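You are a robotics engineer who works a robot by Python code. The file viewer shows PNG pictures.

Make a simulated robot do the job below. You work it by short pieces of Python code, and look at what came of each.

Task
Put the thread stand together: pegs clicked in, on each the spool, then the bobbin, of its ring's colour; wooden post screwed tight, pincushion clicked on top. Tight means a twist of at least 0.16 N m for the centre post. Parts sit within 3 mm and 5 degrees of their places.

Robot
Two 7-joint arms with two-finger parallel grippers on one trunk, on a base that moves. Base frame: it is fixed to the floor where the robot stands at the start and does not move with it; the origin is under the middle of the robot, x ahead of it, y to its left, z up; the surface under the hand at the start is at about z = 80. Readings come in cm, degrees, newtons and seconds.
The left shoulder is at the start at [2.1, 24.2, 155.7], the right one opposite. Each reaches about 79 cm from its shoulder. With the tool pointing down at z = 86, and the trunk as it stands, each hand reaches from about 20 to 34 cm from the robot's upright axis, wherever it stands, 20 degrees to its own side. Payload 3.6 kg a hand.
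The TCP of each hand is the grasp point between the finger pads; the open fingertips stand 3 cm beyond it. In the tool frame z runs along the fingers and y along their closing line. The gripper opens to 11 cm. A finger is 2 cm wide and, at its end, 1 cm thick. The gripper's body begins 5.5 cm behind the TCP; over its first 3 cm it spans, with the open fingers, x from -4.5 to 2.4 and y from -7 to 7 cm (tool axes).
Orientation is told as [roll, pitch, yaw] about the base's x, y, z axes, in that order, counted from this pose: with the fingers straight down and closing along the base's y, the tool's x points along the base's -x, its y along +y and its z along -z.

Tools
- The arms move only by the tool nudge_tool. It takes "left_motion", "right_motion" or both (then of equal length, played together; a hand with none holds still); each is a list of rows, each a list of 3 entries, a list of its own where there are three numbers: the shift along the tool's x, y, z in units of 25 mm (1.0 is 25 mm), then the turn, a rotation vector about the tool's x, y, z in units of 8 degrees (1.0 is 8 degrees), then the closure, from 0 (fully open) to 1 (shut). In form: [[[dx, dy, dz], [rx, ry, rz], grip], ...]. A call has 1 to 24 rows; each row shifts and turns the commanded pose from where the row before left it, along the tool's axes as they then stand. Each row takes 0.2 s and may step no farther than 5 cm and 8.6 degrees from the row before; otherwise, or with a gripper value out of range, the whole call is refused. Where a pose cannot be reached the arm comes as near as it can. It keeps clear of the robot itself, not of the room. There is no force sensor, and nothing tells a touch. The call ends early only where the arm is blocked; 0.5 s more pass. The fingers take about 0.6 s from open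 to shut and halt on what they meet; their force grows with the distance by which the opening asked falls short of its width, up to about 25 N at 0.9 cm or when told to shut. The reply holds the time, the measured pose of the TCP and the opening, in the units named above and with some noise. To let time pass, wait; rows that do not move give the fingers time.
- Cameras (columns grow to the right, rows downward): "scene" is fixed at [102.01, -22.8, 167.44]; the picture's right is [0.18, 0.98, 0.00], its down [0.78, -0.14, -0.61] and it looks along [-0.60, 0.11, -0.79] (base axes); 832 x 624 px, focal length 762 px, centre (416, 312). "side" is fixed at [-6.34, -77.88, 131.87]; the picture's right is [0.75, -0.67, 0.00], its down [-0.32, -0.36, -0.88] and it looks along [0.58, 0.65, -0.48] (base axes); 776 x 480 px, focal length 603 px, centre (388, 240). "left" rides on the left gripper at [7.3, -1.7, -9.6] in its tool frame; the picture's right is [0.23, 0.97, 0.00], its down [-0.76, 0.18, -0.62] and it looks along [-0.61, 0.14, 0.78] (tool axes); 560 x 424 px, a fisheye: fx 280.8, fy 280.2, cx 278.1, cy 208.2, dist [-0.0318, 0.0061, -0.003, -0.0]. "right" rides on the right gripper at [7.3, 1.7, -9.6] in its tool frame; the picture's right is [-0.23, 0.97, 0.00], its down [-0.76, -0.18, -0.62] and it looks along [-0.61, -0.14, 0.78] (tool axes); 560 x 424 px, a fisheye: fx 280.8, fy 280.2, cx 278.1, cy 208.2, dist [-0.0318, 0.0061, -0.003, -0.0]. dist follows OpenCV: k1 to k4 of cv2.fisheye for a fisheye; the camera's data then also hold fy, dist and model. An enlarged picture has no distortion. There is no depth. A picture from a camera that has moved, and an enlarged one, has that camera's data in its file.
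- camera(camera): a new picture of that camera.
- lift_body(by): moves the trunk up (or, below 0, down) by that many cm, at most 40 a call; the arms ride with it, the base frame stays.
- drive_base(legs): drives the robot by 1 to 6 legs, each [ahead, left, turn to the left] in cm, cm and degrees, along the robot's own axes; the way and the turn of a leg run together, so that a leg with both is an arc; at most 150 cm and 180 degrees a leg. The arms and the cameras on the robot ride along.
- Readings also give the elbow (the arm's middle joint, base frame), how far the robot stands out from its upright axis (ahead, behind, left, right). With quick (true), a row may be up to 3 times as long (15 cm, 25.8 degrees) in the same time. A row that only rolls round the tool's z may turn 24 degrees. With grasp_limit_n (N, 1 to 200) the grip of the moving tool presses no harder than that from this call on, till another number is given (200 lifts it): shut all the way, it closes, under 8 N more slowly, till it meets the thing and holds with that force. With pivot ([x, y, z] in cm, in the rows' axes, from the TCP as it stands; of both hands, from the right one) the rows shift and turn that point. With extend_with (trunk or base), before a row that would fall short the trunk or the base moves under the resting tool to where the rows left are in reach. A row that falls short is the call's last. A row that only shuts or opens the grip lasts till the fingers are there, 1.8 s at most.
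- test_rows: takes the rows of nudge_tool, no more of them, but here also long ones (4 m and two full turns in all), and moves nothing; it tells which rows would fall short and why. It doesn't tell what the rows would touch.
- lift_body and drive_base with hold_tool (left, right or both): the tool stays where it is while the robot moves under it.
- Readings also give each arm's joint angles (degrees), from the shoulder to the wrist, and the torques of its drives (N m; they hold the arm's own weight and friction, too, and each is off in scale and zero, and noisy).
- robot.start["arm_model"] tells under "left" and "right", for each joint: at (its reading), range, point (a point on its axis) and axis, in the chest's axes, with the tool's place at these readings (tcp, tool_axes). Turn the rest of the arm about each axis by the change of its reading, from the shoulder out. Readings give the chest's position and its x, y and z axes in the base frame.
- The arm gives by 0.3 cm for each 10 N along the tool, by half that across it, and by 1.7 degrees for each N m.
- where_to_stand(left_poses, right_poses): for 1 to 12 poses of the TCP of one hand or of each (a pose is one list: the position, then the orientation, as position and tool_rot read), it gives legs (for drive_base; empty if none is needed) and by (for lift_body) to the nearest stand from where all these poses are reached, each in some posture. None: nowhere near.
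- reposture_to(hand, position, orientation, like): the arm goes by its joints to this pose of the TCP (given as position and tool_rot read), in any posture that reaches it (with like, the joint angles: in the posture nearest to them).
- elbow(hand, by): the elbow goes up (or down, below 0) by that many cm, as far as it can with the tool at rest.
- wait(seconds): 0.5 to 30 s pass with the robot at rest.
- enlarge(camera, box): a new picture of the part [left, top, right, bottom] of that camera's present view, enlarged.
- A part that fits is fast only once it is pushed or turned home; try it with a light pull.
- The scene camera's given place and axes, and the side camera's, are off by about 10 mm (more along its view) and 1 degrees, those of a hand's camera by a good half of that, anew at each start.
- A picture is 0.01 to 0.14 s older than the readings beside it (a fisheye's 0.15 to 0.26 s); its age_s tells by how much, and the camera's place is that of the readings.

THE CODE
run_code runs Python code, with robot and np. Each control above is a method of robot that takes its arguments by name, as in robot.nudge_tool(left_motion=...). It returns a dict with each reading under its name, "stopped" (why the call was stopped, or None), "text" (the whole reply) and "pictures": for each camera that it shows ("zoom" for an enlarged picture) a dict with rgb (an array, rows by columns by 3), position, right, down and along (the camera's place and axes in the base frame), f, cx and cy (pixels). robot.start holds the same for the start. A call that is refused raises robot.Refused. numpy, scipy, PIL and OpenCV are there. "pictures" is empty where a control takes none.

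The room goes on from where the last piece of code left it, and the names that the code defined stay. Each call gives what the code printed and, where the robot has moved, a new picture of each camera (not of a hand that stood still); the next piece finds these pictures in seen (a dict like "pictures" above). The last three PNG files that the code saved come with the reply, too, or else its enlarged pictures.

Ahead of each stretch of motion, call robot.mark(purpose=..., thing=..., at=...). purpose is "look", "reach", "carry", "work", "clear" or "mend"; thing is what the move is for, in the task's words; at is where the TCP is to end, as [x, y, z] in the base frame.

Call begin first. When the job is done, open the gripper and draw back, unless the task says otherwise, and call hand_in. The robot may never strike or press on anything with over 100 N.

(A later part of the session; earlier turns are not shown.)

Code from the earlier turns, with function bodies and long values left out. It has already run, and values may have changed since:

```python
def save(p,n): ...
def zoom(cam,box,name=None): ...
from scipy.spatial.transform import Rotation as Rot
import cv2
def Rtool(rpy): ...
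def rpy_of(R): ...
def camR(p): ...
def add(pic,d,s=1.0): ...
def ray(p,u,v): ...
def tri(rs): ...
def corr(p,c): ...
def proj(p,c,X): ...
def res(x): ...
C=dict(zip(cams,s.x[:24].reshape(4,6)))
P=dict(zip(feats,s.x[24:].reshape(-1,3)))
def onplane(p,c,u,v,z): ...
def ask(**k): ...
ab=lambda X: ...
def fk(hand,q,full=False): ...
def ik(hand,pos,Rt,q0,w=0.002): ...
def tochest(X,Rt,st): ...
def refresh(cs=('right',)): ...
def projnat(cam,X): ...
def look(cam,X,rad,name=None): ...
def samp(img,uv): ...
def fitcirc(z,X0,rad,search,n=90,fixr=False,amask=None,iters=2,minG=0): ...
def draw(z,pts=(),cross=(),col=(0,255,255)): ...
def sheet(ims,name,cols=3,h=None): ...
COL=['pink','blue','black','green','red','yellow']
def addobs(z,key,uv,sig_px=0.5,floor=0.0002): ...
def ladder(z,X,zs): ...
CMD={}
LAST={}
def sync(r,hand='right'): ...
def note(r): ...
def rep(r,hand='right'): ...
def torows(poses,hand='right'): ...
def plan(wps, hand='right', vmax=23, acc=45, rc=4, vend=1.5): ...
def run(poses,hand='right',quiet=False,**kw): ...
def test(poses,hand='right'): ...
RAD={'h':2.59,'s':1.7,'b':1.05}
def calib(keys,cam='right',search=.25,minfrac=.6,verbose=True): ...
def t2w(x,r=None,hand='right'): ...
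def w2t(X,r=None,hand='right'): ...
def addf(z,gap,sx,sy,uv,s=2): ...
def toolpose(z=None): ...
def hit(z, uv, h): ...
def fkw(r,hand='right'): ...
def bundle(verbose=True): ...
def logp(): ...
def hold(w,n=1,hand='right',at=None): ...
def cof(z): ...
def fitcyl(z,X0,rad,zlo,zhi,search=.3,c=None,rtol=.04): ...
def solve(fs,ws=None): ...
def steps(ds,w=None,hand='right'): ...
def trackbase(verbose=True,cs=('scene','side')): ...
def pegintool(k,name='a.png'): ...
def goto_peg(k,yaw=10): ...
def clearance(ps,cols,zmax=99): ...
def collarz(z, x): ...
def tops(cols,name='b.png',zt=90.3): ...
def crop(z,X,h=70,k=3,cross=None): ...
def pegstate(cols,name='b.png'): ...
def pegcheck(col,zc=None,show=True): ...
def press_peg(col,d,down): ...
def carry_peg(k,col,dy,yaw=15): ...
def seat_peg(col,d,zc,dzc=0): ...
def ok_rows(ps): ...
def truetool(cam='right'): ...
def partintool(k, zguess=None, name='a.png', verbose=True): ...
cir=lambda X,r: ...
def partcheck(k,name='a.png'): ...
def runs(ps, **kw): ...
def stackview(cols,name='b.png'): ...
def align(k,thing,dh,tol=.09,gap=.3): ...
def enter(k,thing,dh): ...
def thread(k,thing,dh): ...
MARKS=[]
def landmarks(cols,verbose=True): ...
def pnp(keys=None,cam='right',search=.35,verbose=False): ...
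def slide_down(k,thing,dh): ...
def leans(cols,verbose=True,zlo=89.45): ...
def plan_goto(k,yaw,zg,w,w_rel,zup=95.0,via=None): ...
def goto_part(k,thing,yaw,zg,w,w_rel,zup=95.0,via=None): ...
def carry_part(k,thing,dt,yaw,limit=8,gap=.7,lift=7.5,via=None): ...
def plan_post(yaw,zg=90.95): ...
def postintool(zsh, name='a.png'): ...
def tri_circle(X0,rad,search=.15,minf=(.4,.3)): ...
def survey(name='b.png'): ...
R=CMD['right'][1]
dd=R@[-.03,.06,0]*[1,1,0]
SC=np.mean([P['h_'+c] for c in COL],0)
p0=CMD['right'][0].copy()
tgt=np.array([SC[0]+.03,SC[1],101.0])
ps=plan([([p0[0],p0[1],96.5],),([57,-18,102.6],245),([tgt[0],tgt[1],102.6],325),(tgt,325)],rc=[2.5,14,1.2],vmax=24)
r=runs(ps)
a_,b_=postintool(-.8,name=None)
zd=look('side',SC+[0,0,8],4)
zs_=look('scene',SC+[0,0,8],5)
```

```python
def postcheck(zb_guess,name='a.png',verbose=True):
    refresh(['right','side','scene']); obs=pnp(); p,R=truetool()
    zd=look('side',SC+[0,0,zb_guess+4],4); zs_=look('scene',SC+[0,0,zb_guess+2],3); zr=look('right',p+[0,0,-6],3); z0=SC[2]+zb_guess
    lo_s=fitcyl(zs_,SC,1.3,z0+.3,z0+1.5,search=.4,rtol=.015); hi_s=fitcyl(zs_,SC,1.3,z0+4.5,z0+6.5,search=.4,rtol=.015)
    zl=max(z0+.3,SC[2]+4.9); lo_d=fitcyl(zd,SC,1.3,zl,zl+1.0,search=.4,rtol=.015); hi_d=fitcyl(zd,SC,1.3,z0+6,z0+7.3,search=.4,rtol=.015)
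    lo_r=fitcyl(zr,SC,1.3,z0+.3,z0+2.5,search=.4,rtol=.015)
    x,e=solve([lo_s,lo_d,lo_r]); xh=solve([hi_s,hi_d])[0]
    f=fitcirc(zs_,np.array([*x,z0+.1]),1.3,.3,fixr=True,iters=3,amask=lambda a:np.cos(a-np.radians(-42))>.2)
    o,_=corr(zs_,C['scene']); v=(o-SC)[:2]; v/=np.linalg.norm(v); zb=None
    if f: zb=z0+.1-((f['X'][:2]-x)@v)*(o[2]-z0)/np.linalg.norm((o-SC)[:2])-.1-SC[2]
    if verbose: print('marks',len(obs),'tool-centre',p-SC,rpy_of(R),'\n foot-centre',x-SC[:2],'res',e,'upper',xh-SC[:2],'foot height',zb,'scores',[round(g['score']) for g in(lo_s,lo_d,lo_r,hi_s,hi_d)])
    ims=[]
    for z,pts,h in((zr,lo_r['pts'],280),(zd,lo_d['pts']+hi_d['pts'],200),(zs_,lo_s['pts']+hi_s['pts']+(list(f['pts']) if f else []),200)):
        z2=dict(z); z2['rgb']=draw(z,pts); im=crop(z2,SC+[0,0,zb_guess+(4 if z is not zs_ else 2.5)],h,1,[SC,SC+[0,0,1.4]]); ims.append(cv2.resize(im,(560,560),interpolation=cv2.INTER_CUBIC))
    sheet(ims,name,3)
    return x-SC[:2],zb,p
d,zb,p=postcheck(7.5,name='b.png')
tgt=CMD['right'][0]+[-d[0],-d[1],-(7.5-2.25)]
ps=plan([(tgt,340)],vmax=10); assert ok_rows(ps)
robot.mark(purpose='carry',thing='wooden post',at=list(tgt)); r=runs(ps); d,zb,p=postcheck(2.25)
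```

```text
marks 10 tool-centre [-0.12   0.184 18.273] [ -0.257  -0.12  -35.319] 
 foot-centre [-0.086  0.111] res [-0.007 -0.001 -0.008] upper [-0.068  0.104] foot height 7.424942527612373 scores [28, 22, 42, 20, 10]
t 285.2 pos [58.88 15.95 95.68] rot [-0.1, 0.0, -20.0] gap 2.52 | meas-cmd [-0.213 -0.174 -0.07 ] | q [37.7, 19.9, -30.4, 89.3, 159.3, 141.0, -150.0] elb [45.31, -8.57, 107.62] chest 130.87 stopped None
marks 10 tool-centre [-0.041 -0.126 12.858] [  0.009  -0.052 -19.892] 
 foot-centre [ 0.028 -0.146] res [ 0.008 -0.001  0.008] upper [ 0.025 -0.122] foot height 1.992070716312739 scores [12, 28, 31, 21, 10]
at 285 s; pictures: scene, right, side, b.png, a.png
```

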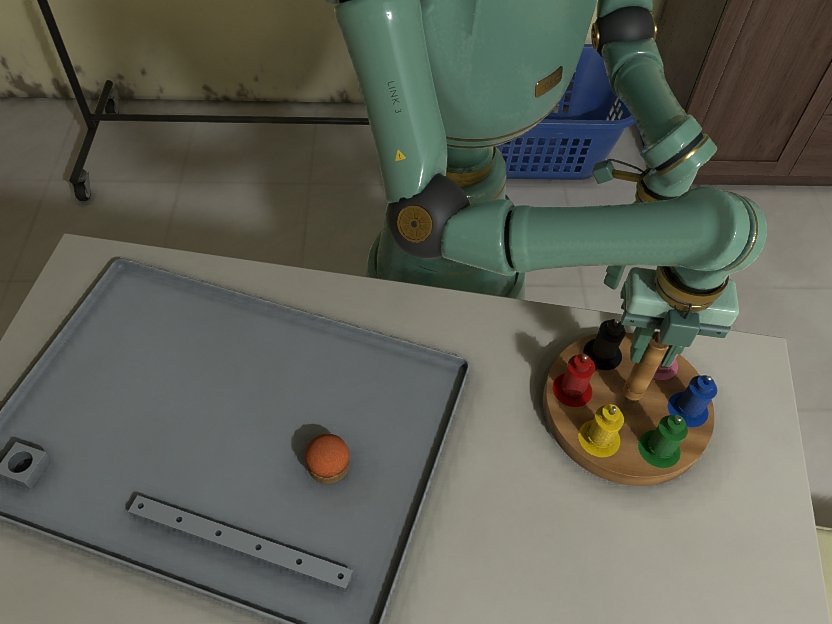

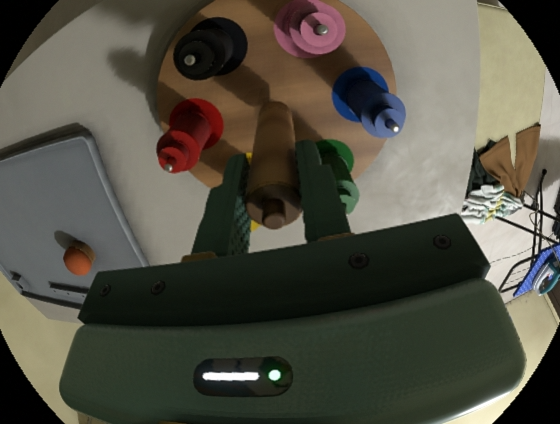

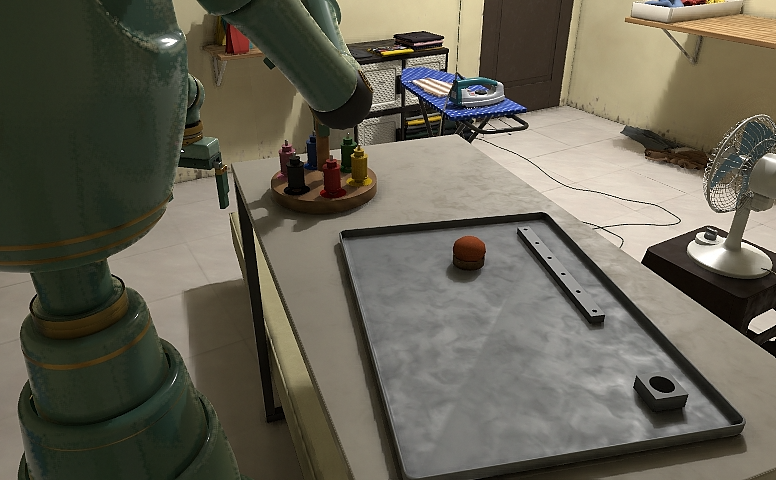

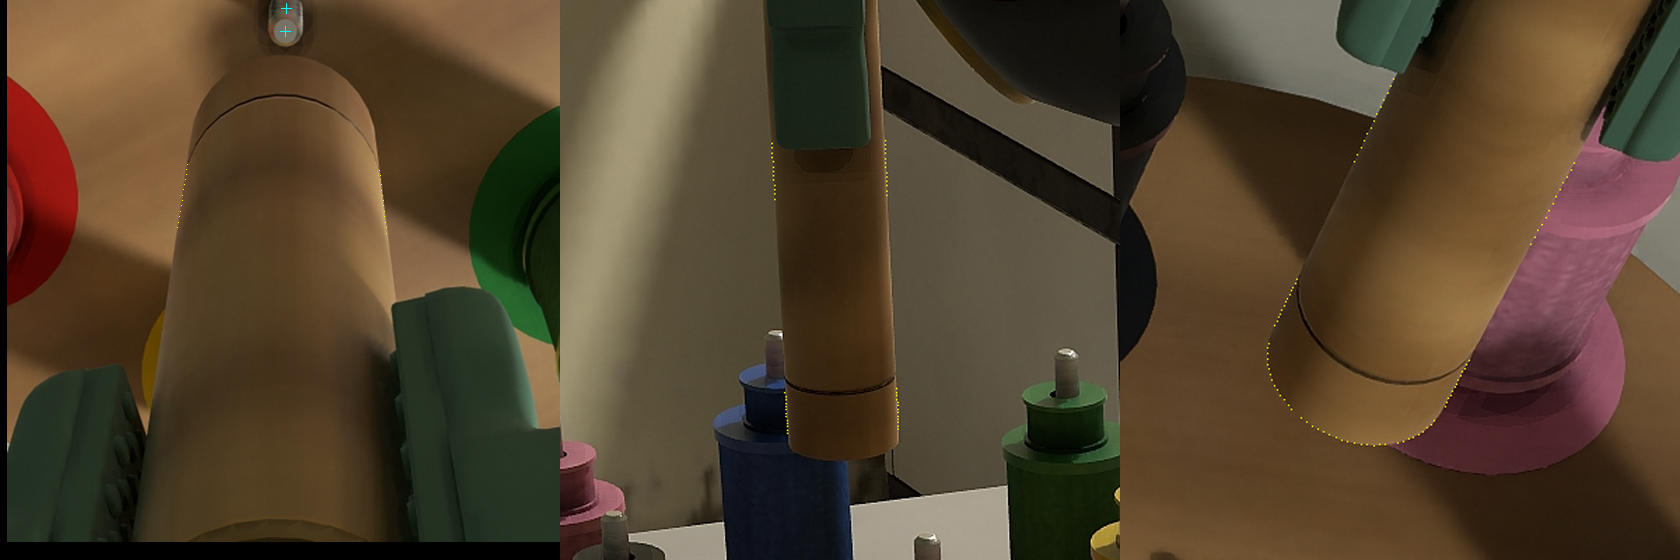

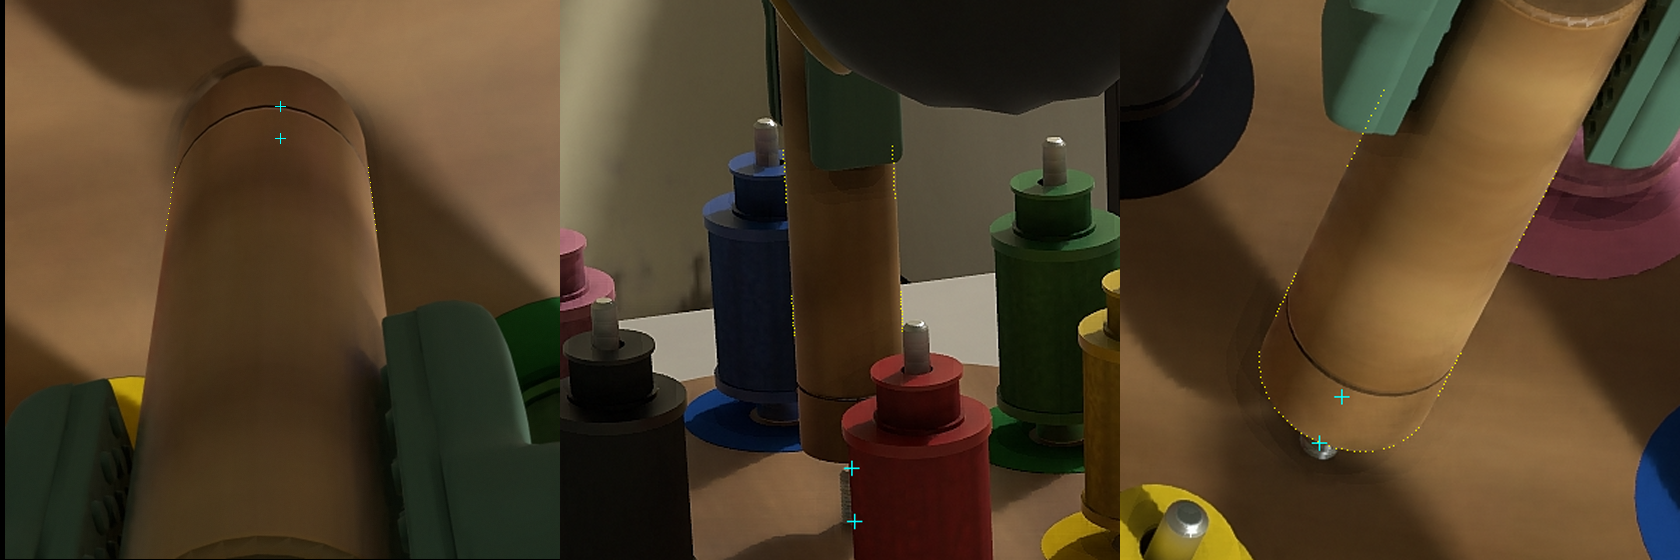

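```python
ps=steps([[-.01,.05,-.2],[0,.03,-.15]]); robot.mark(purpose='carry',thing='wooden post',at=list(ps[-1][0])); r=runs(ps); d,zb,p=postcheck(1.7); print(r['right_joint torques'])
```

```text
t 286.3 pos [59.02 16.15 95.23] rot [-0.1, 0.0, -20.0] gap 2.52 | meas-cmd [-0.063 -0.054 -0.17 ] | q [37.5, 19.4, -30.1, 88.5, 159.2, 140.1, -150.0] elb [45.47, -8.33, 107.28] chest 130.87 stopped None
marks 10 tool-centre [ 0.083 -0.017 12.499] [  0.021  -0.031 -19.95 ] 
 foot-centre [ 0.137 -0.023] res [ 0.004 -0.001  0.004] upper [ 0.156 -0.021] foot height 1.6210939923073937 scores [11, 28, 16, 23, 12]
[15.62, 1.76, 4.13, 4.64, 0.04, 0.02, -0.08]
at 286 s; pictures: scene, right, side, a.png
```

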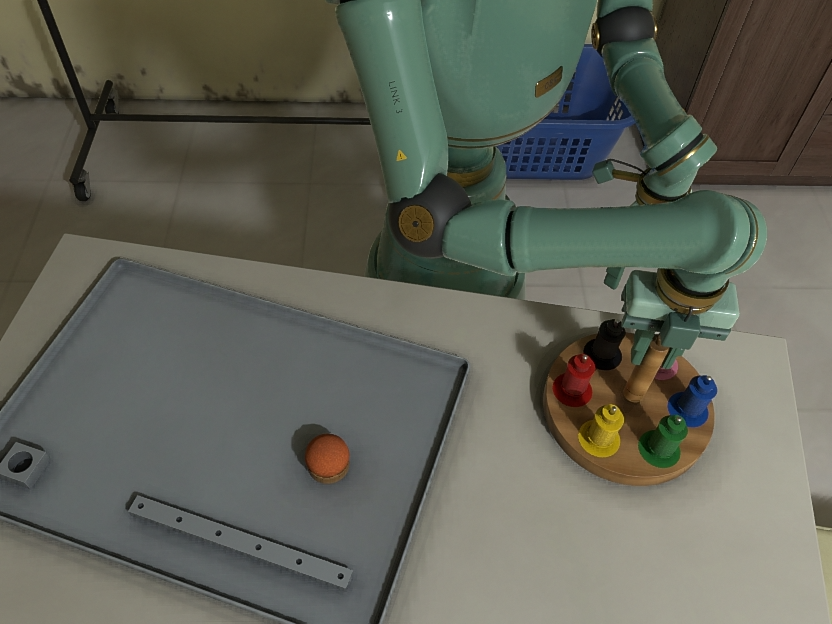

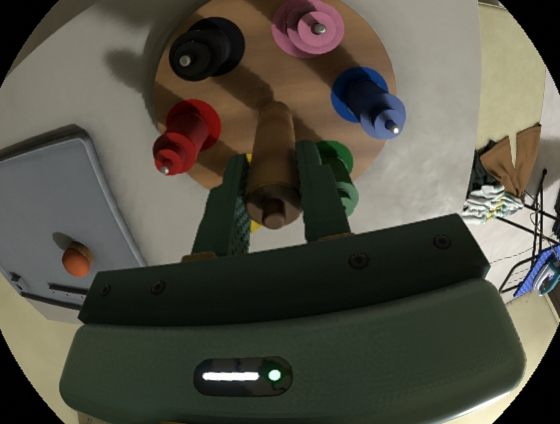

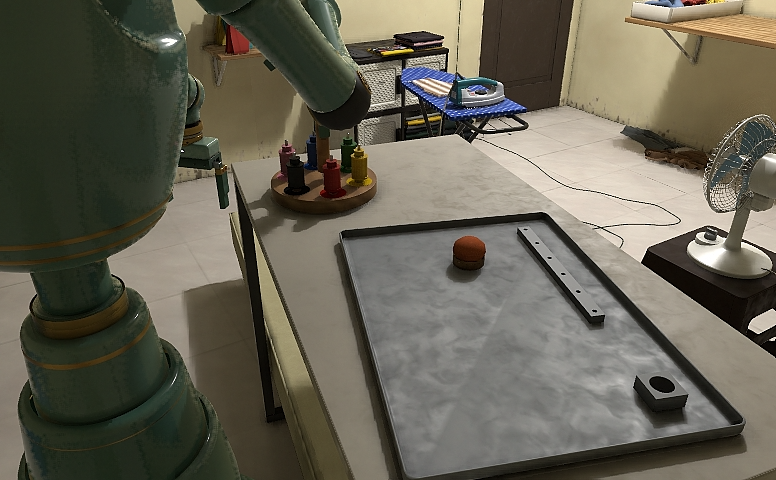

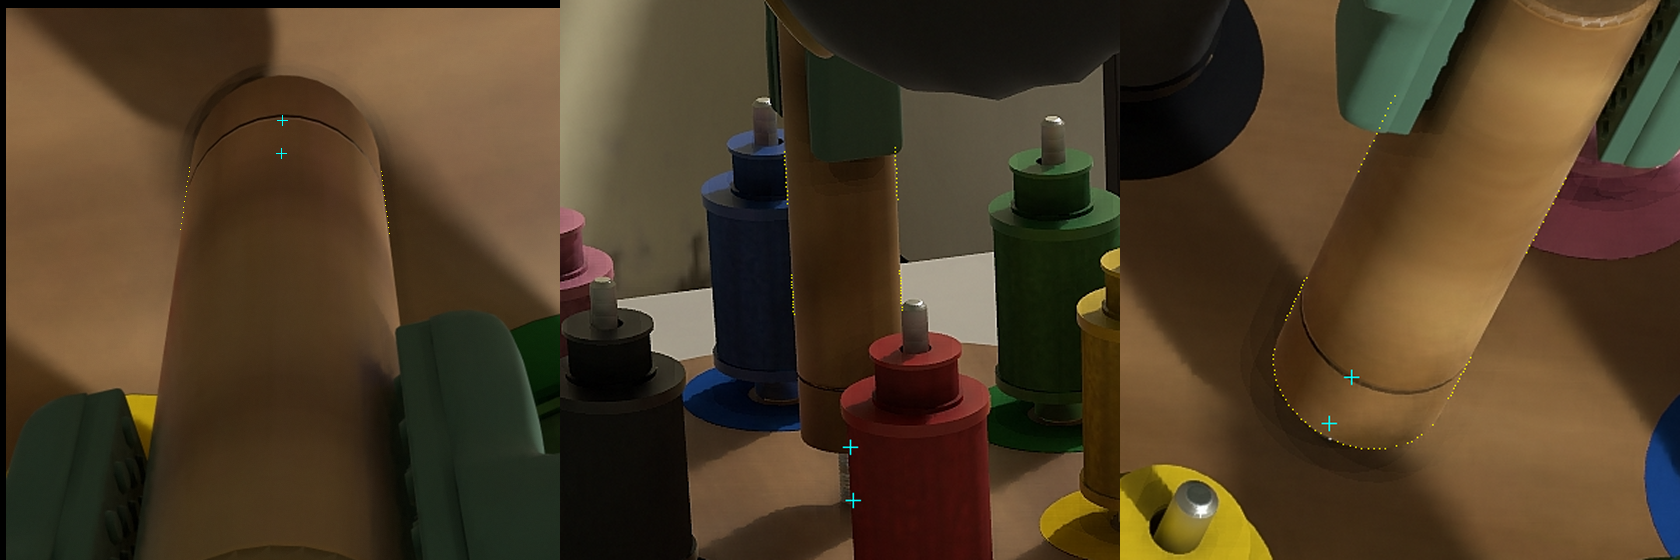

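```python
ps=steps([[-.11,.01,-.08],[0,0,-.22],[0,0,-.25],[0,0,-.25]]); robot.mark(purpose='carry',thing='wooden post',at=list(ps[-1][0])); r=runs(ps,grasp_limit_n=6); d,zb,p=postcheck(1.0); print(r['right_joint torques']); a_,b_=postintool(-.8,name=None)
```

```text
t 287.8 pos [58.71 16.1  94.51] rot [0.0, 0.1, -20.0] gap 2.51 | meas-cmd [-0.263 -0.114 -0.09 ] | q [36.4, 18.8, -29.4, 88.0, 159.1, 138.6, -149.7] elb [44.57, -8.51, 106.48] chest 130.87 stopped None
marks 10 tool-centre [-0.033 -0.055 11.706] [  0.029   0.05  -19.908] 
 foot-centre [ 0.013 -0.068] res [-0.004  0.001 -0.004] upper [ 0.025 -0.078] foot height 0.833627293463735 scores [10, 32, 21, 21, 11]
[15.15, 1.86, 4.08, 4.56, -0.05, -0.08, -0.06]
rim at assumed depth [-0.051  0.003 -0.7  ] r 1.285 frac 0.61 | by size [-0.137 -0.019 -0.586] | shank off -0.025 r 1.29 score 18
at 288 s; pictures: scene, right, side, a.png
```

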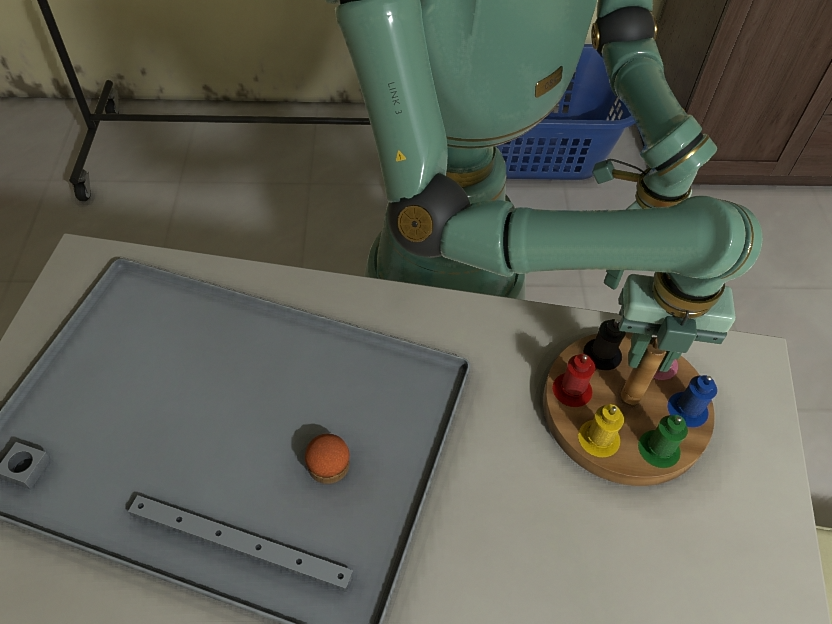

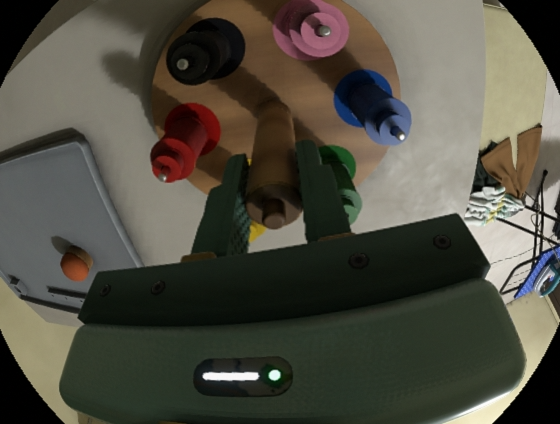

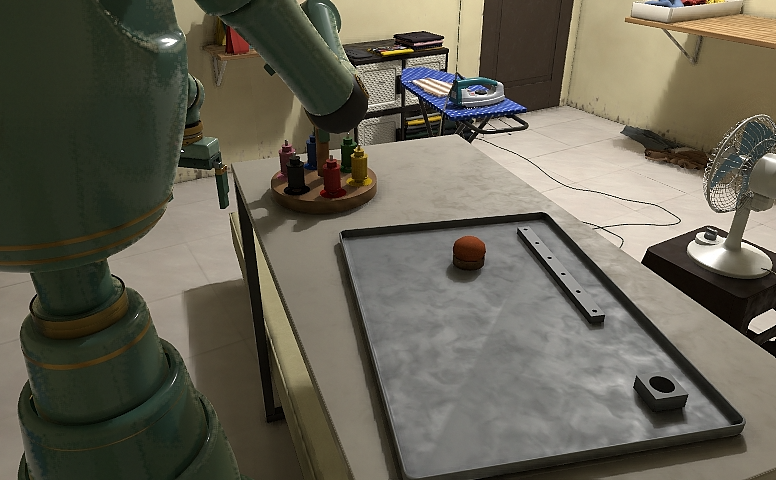

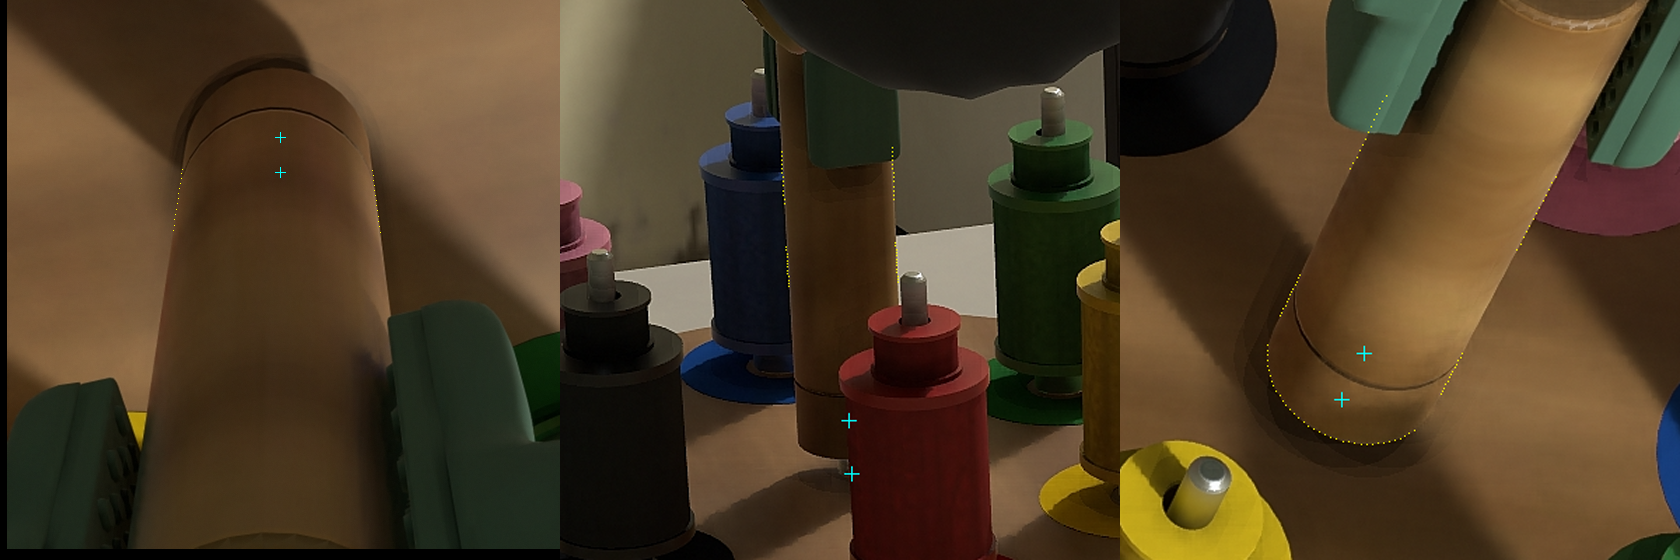

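```python
ps=steps([[0,.02,-.25],[0,0,-.25],[0,0,-.2]]); robot.mark(purpose='work',thing='wooden post',at=list(ps[-1][0])); r=runs(ps); d,zb,p=postcheck(.5); print(r['right_joint torques']); a_,b_=postintool(-.8,name=None)
```

```text
t 289.1 pos [58.64 16.13 93.9 ] rot [0.0, 0.0, -20.0] gap 2.51 | meas-cmd [-0.333 -0.104  0.   ] | q [35.8, 18.3, -29.0, 87.4, 158.9, 137.4, -149.5] elb [44.15, -8.16, 106.54] chest 130.88 stopped None
marks 10 tool-centre [-0.086  0.034 11.172] [  0.047  -0.043 -19.971] 
 foot-centre [-0.027 -0.006] res [-0.023  0.003 -0.022] upper [-0.015 -0.013] foot height 0.2740847315879762 scores [10, 33, 31, 21, 11]
[12.92, 2.44, 3.37, 3.52, -0.06, 0.11, -0.05]
rim at assumed depth [-0.037  0.004 -0.7  ] r 1.286 frac 0.6 | by size [-0.116 -0.015 -0.596] | shank off -0.02 r 1.285 score 18
at 289 s; pictures: scene, right, side, a.png
```

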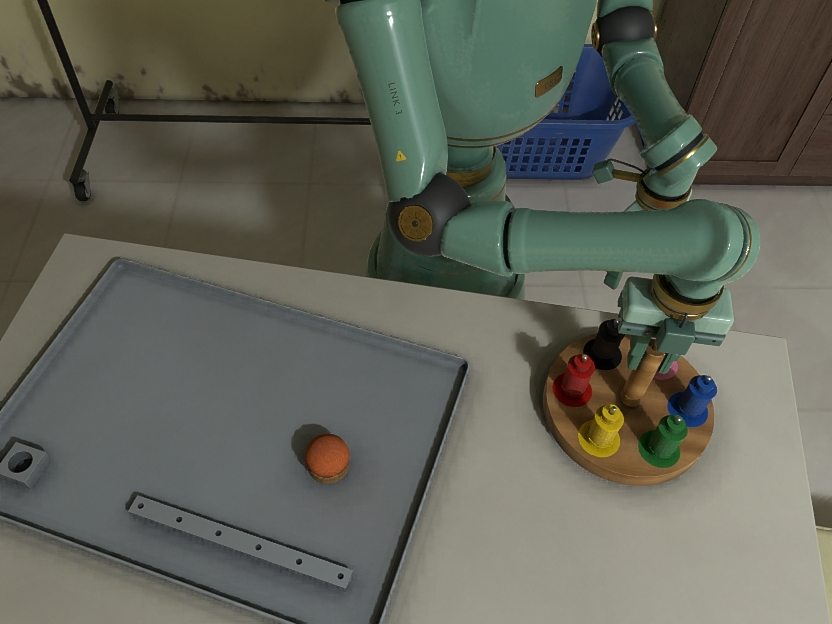

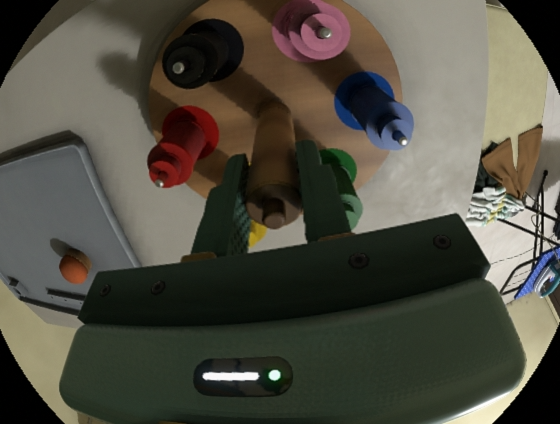

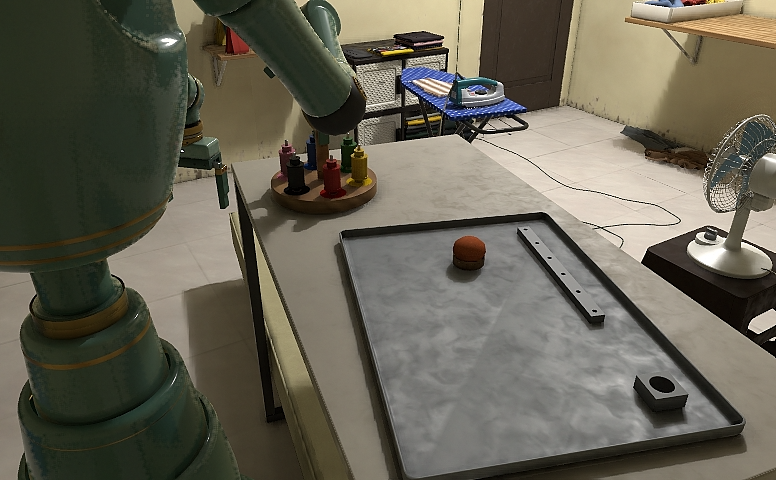

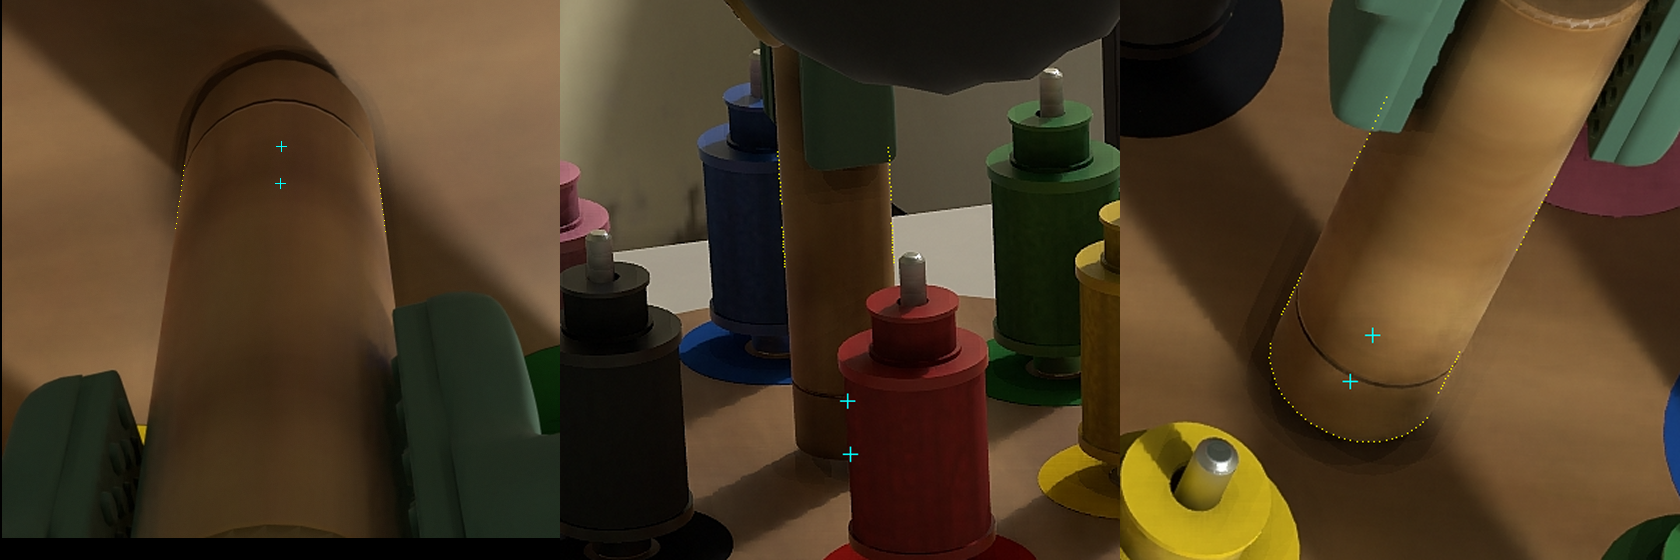

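```python
def roll(deg,w=None,step=22.5,ease=True):
    p,R,w0=CMD['right']; n=int(np.ceil(abs(deg)/step))+(1 if ease and abs(deg)>45 else 0)
    inc=np.ones(n); 
    if ease and n>3: inc[0]=inc[-1]=.5
    a=np.cumsum(inc)/inc.sum()*deg
    return [(p,R@Rot.from_euler('z',x,degrees=True).as_matrix(),w0 if w is None else w) for x in a]   # +: clockwise seen from above
def footheight():
    z=look('scene',SC+[0,0,1],2); o,_=corr(z,C['scene']); X0=SC+[0,0,1.85]
    f=fitcirc(z,SC+[0,0,.2],1.3,.3,fixr=True,iters=3,amask=lambda a:np.cos(a-np.radians(-42))>.2)
    v=(o-SC)[:2]; D=np.linalg.norm(v); v/=D
    return (.2-((f['X'][:2]-SC[:2])@v)*(o[2]-SC[2])/D if f else None),z
def screwstate(name='a.png'):
    global SC
    refresh(['right','side','scene']); trackbase(cs=('scene','side')); SC=np.mean([P['h_'+c] for c in COL],0)
    h,z=footheight(); print('foot height',h,'torques',LAST['right_joint torques'])
    p,R=toolpose(); zr=look('right',p+R@[0,0,1],2.6); zd=look('side',SC+[0,0,1],2)
    a=crop(z,SC+[0,0,1],140,2,[]); b=crop(zd,SC+[0,0,1],140,2,[SC]); sheet([zr['rgb'],a,b],name,3); return h
h=screwstate('b.png')
robot.mark(purpose='work',thing='wooden post',at=list(CMD['right'][0]-[0,0,.08]))
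ps=steps([[0,0,-.08]]); sv=list(CMD['right']); CMD['right']=list(ps[-1]); ps+=roll(110); CMD['right']=sv
r=run(ps); h=screwstate()
```

```text
base shift [ 0.119 -0.096  1.099] n 10 maxres 0.018
foot height 0.39118179406687703 torques [12.92, 2.44, 3.37, 3.52, -0.06, 0.11, -0.05]
t 290.9 pos [58.8  16.2  93.82] rot [-0.1, 0.2, -129.7] gap 2.51 | meas-cmd [-0.173 -0.034  0.   ] | q [29.9, -2.2, -3.6, 87.1, 118.1, 149.8, -73.2] elb [37.42, -1.48, 103.82] chest 130.89 stopped None
base shift [ 0.119 -0.099  1.104] n 10 maxres 0.017
foot height 0.3637854603880605 torques [11.99, -0.14, 0.96, 4.06, -0.17, -0.08, -0.03]
at 291 s; pictures: scene, right, side, b.png, a.png
```

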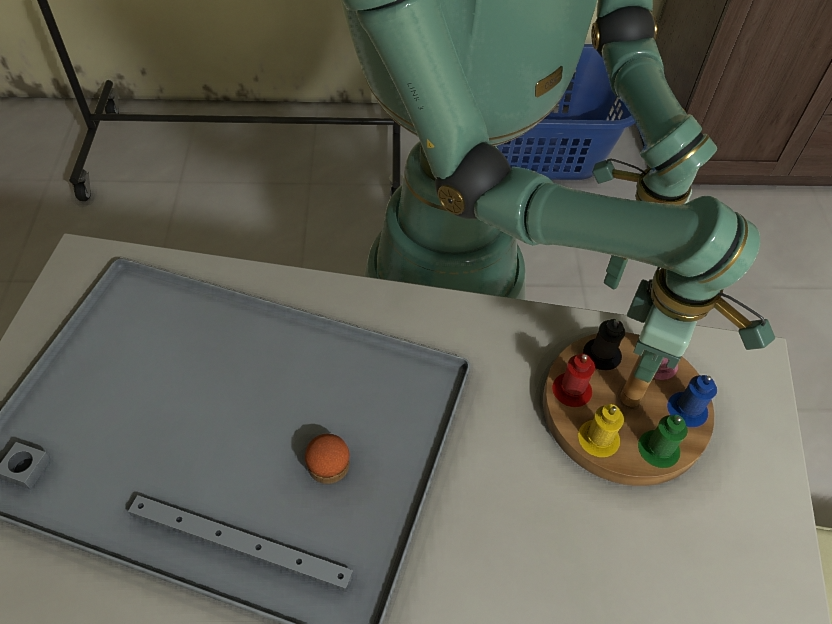

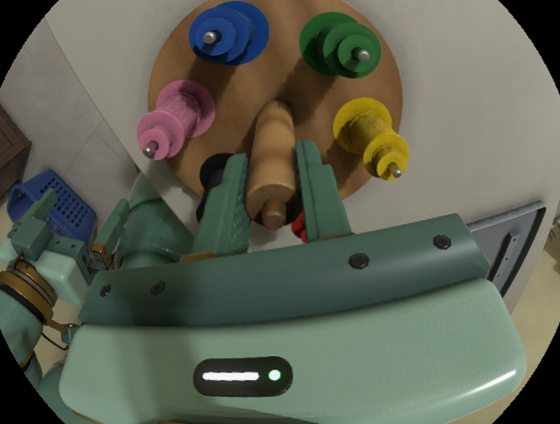

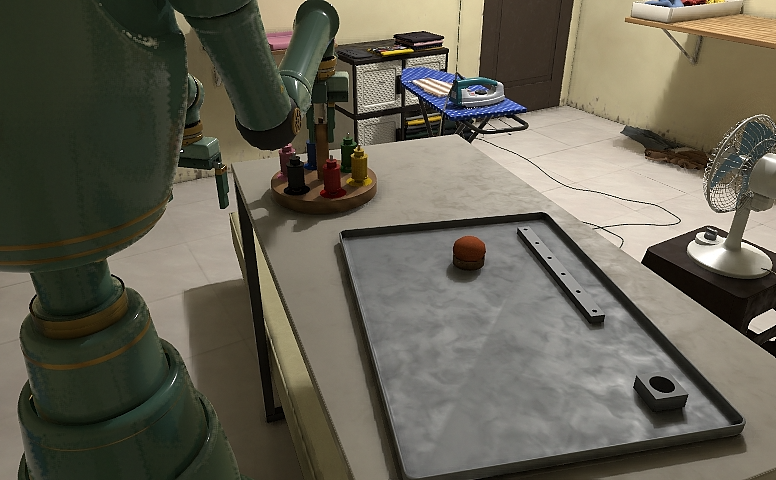

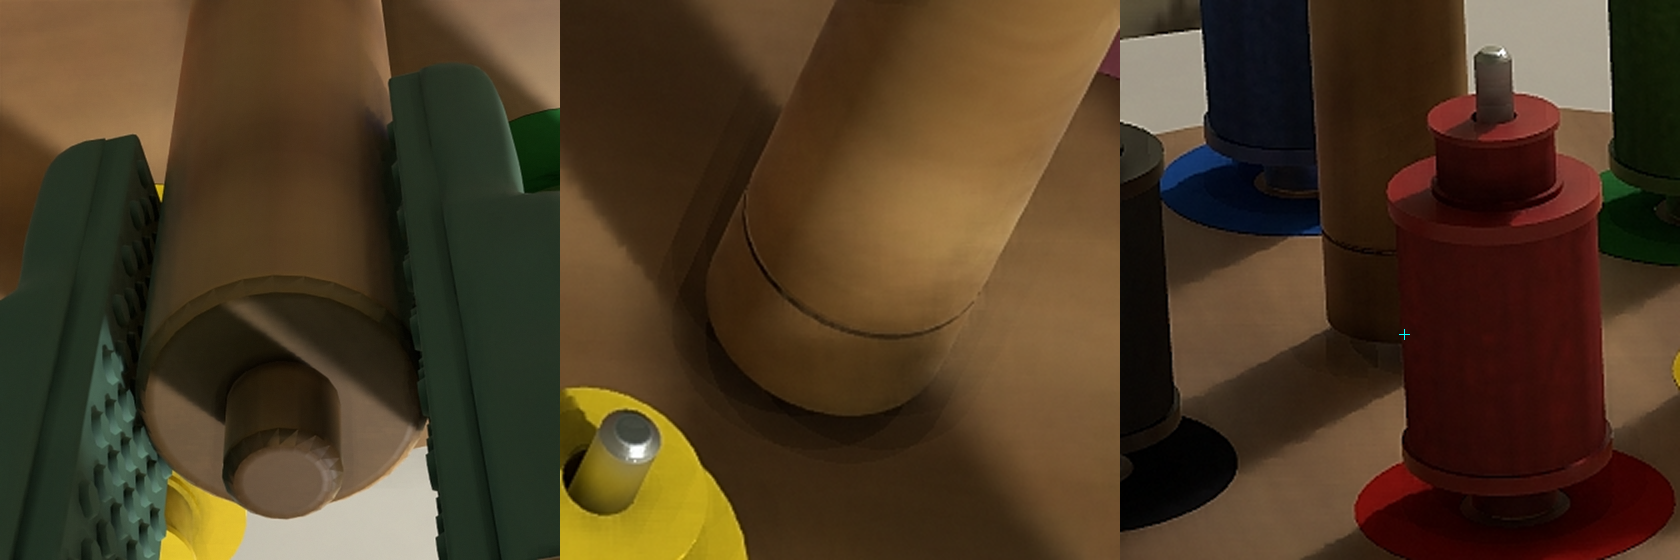

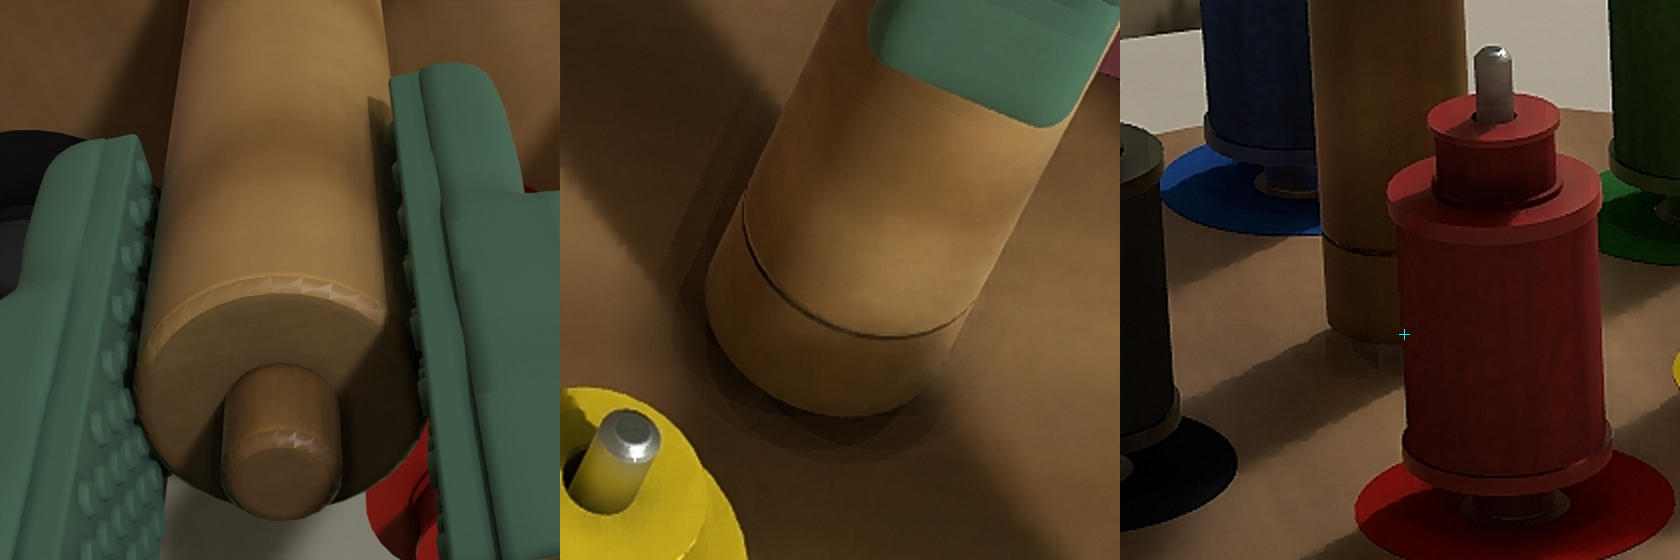

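```python
def q7(): return LAST['right_joint angles'][6]
TURN=[110]
def stroke(deg,limit=6,dz=0):
    ps=[]; sv=list(CMD['right'])
    if dz: ps=steps([[0,0,dz]]); CMD['right']=list(ps[-1])
    ps+=roll(deg); CMD['right']=sv; assert ok_rows(ps)
    robot.mark(purpose='work',thing='wooden post',at=list(ps[-1][0])); r=run(ps,grasp_limit_n=limit); TURN[0]+=deg; return r
def rewind(deg):
    ps=hold(4.0,1); sv=list(CMD['right']); CMD['right']=list(ps[-1]); ps+=roll(-deg,step=23.5); CMD['right']=sv
    ps+=[ps[-1]]*2; assert ok_rows(ps)
    robot.mark(purpose='work',thing='wooden post',at=list(ps[-1][0])); r=run(ps); return r
r=stroke(232); h=screwstate(); print(TURN)
```

```text
t 293.6 pos [58.82 16.19 93.64] rot [-0.2, 0.1, -2.0] gap 2.51 | meas-cmd [-0.153 -0.044 -0.18 ] | q [30.2, -12.9, 8.6, 87.1, 104.9, 146.1, 149.9] elb [34.37, 2.89, 104.69] chest 130.9 stopped None
base shift [ 0.118 -0.099  1.11 ] n 8 maxres 0.019
foot height 0.30216359506544455 torques [15.54, -1.07, -0.81, 5.29, -0.15, -0.05, -0.08]
[342]
at 294 s; pictures: scene, right, side, a.png
```

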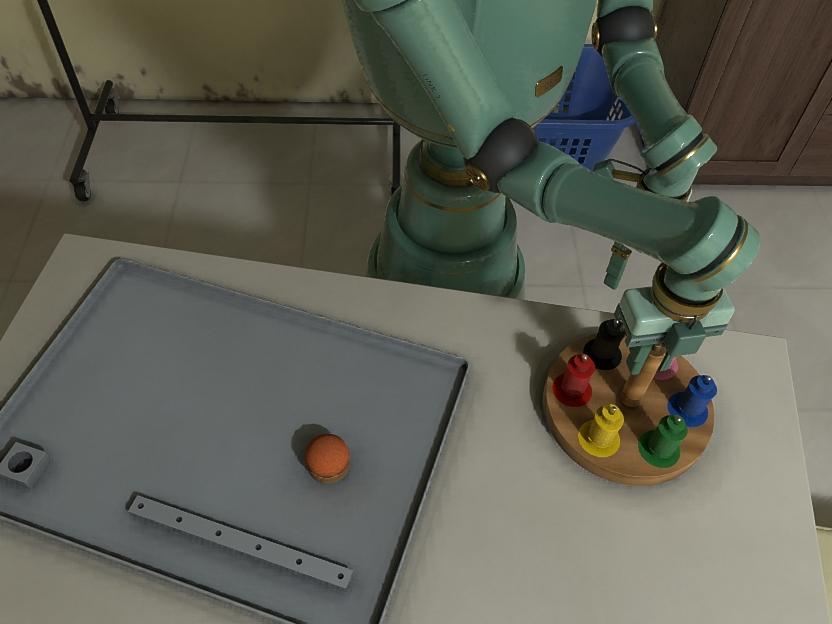

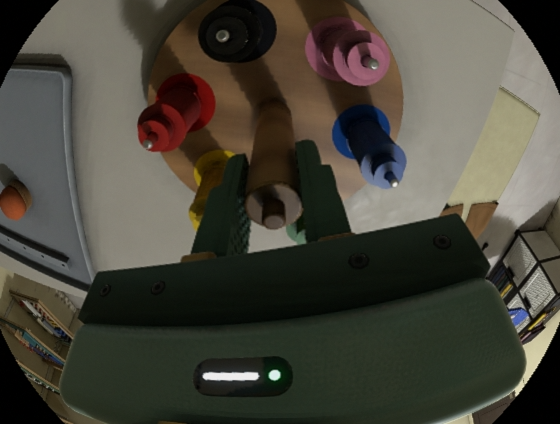

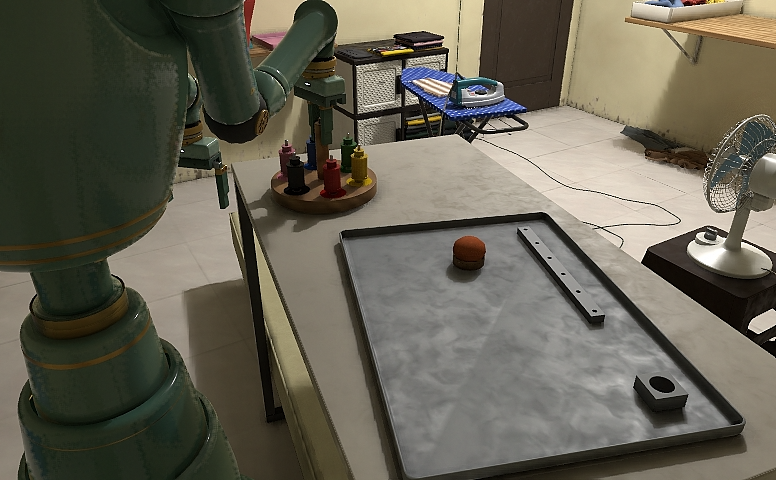

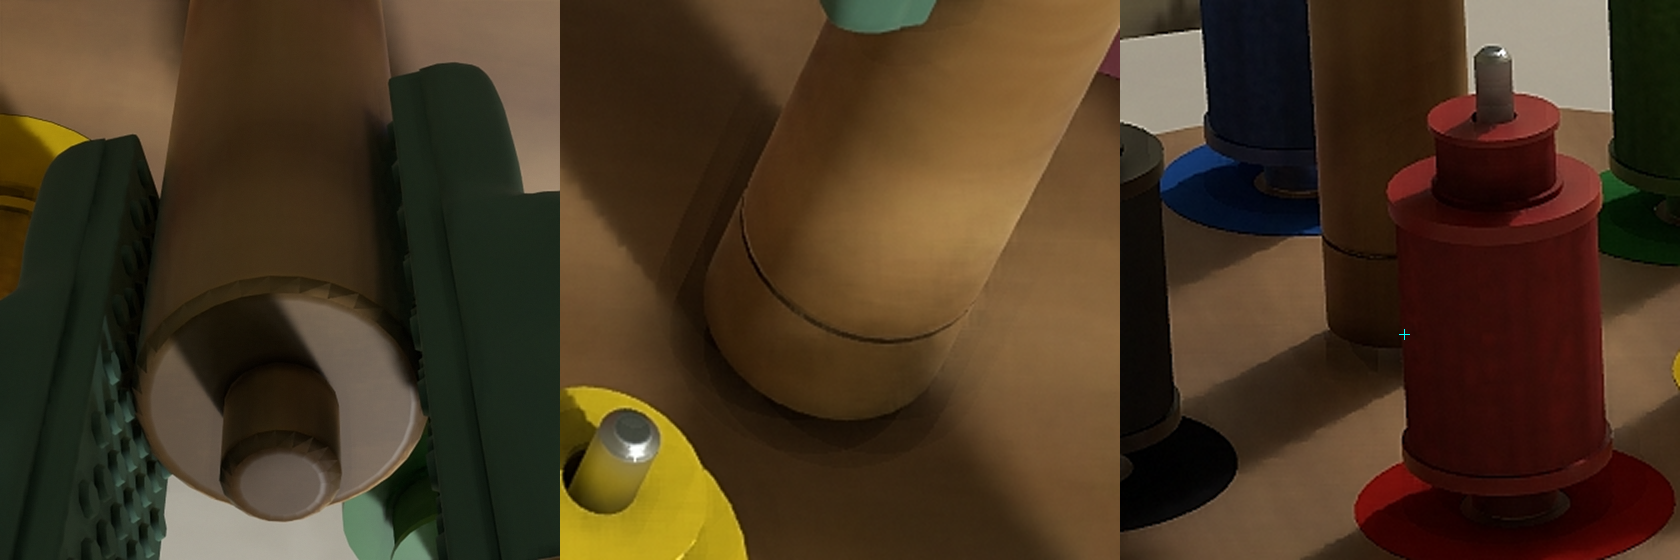

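```python
def regrip(limit=6):
    refresh(); a,b=postintool(-.8+(.39-h),name=None); dd=CMD['right'][1]@[(a[0]+b[0])/2*.5,a[1]*.5,0]*[1,1,0]
    if np.linalg.norm(dd)<.06: dd*=0
    ps=steps([dd],w=3.2) if dd.any() else []
    r=run(ps+hold(0,1,at=ps[-1] if ps else None),grasp_limit_n=limit); assert 2.2<r['right_finger_gap']<2.7
r=rewind(312); regrip(); r=stroke(min(330,165-q7()),dz=-.08); h=screwstate(); print(TURN)
```

```text
t 297.6 pos [58.84 16.17 93.62] rot [0.1, -0.3, -50.0] gap 4.03 | meas-cmd [-0.133 -0.064 -0.2  ] | q [33.2, 13.0, -22.2, 86.7, 147.5, 141.7, -128.5] elb [42.44, -6.62, 105.4] chest 130.83 stopped None
rim at assumed depth [-0.225 -0.074 -0.611] r 1.331 frac 0.8 | by size [-0.054 -0.03  -0.834] | shank off -0.005 r 1.349 score 31
t 299.2 pos [58.8  16.15 93.71] rot [0.0, -0.2, -50.0] gap 2.54 | meas-cmd [-0.19  -0.006 -0.11 ] | q [33.4, 13.2, -22.3, 86.8, 147.6, 142.0, -128.6] elb [42.65, -6.77, 105.74] chest 130.83 stopped None
t 302.8 pos [58.84 16.06 93.64] rot [-0.1, -0.1, 16.2] gap 2.53 | meas-cmd [-0.15  -0.096 -0.1  ] | q [30.1, -12.5, 8.0, 86.9, 106.1, 145.3, 132.9] elb [34.14, 2.64, 104.78] chest 130.79 stopped None
base shift [ 0.12  -0.1    1.085] n 10 maxres 0.019
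foot height 0.22439651512032144 torques [13.6, -0.76, -0.23, 4.55, -0.5, -0.24, -0.06]
[635.6]
at 303 s; pictures: scene, right, side, a.png
```

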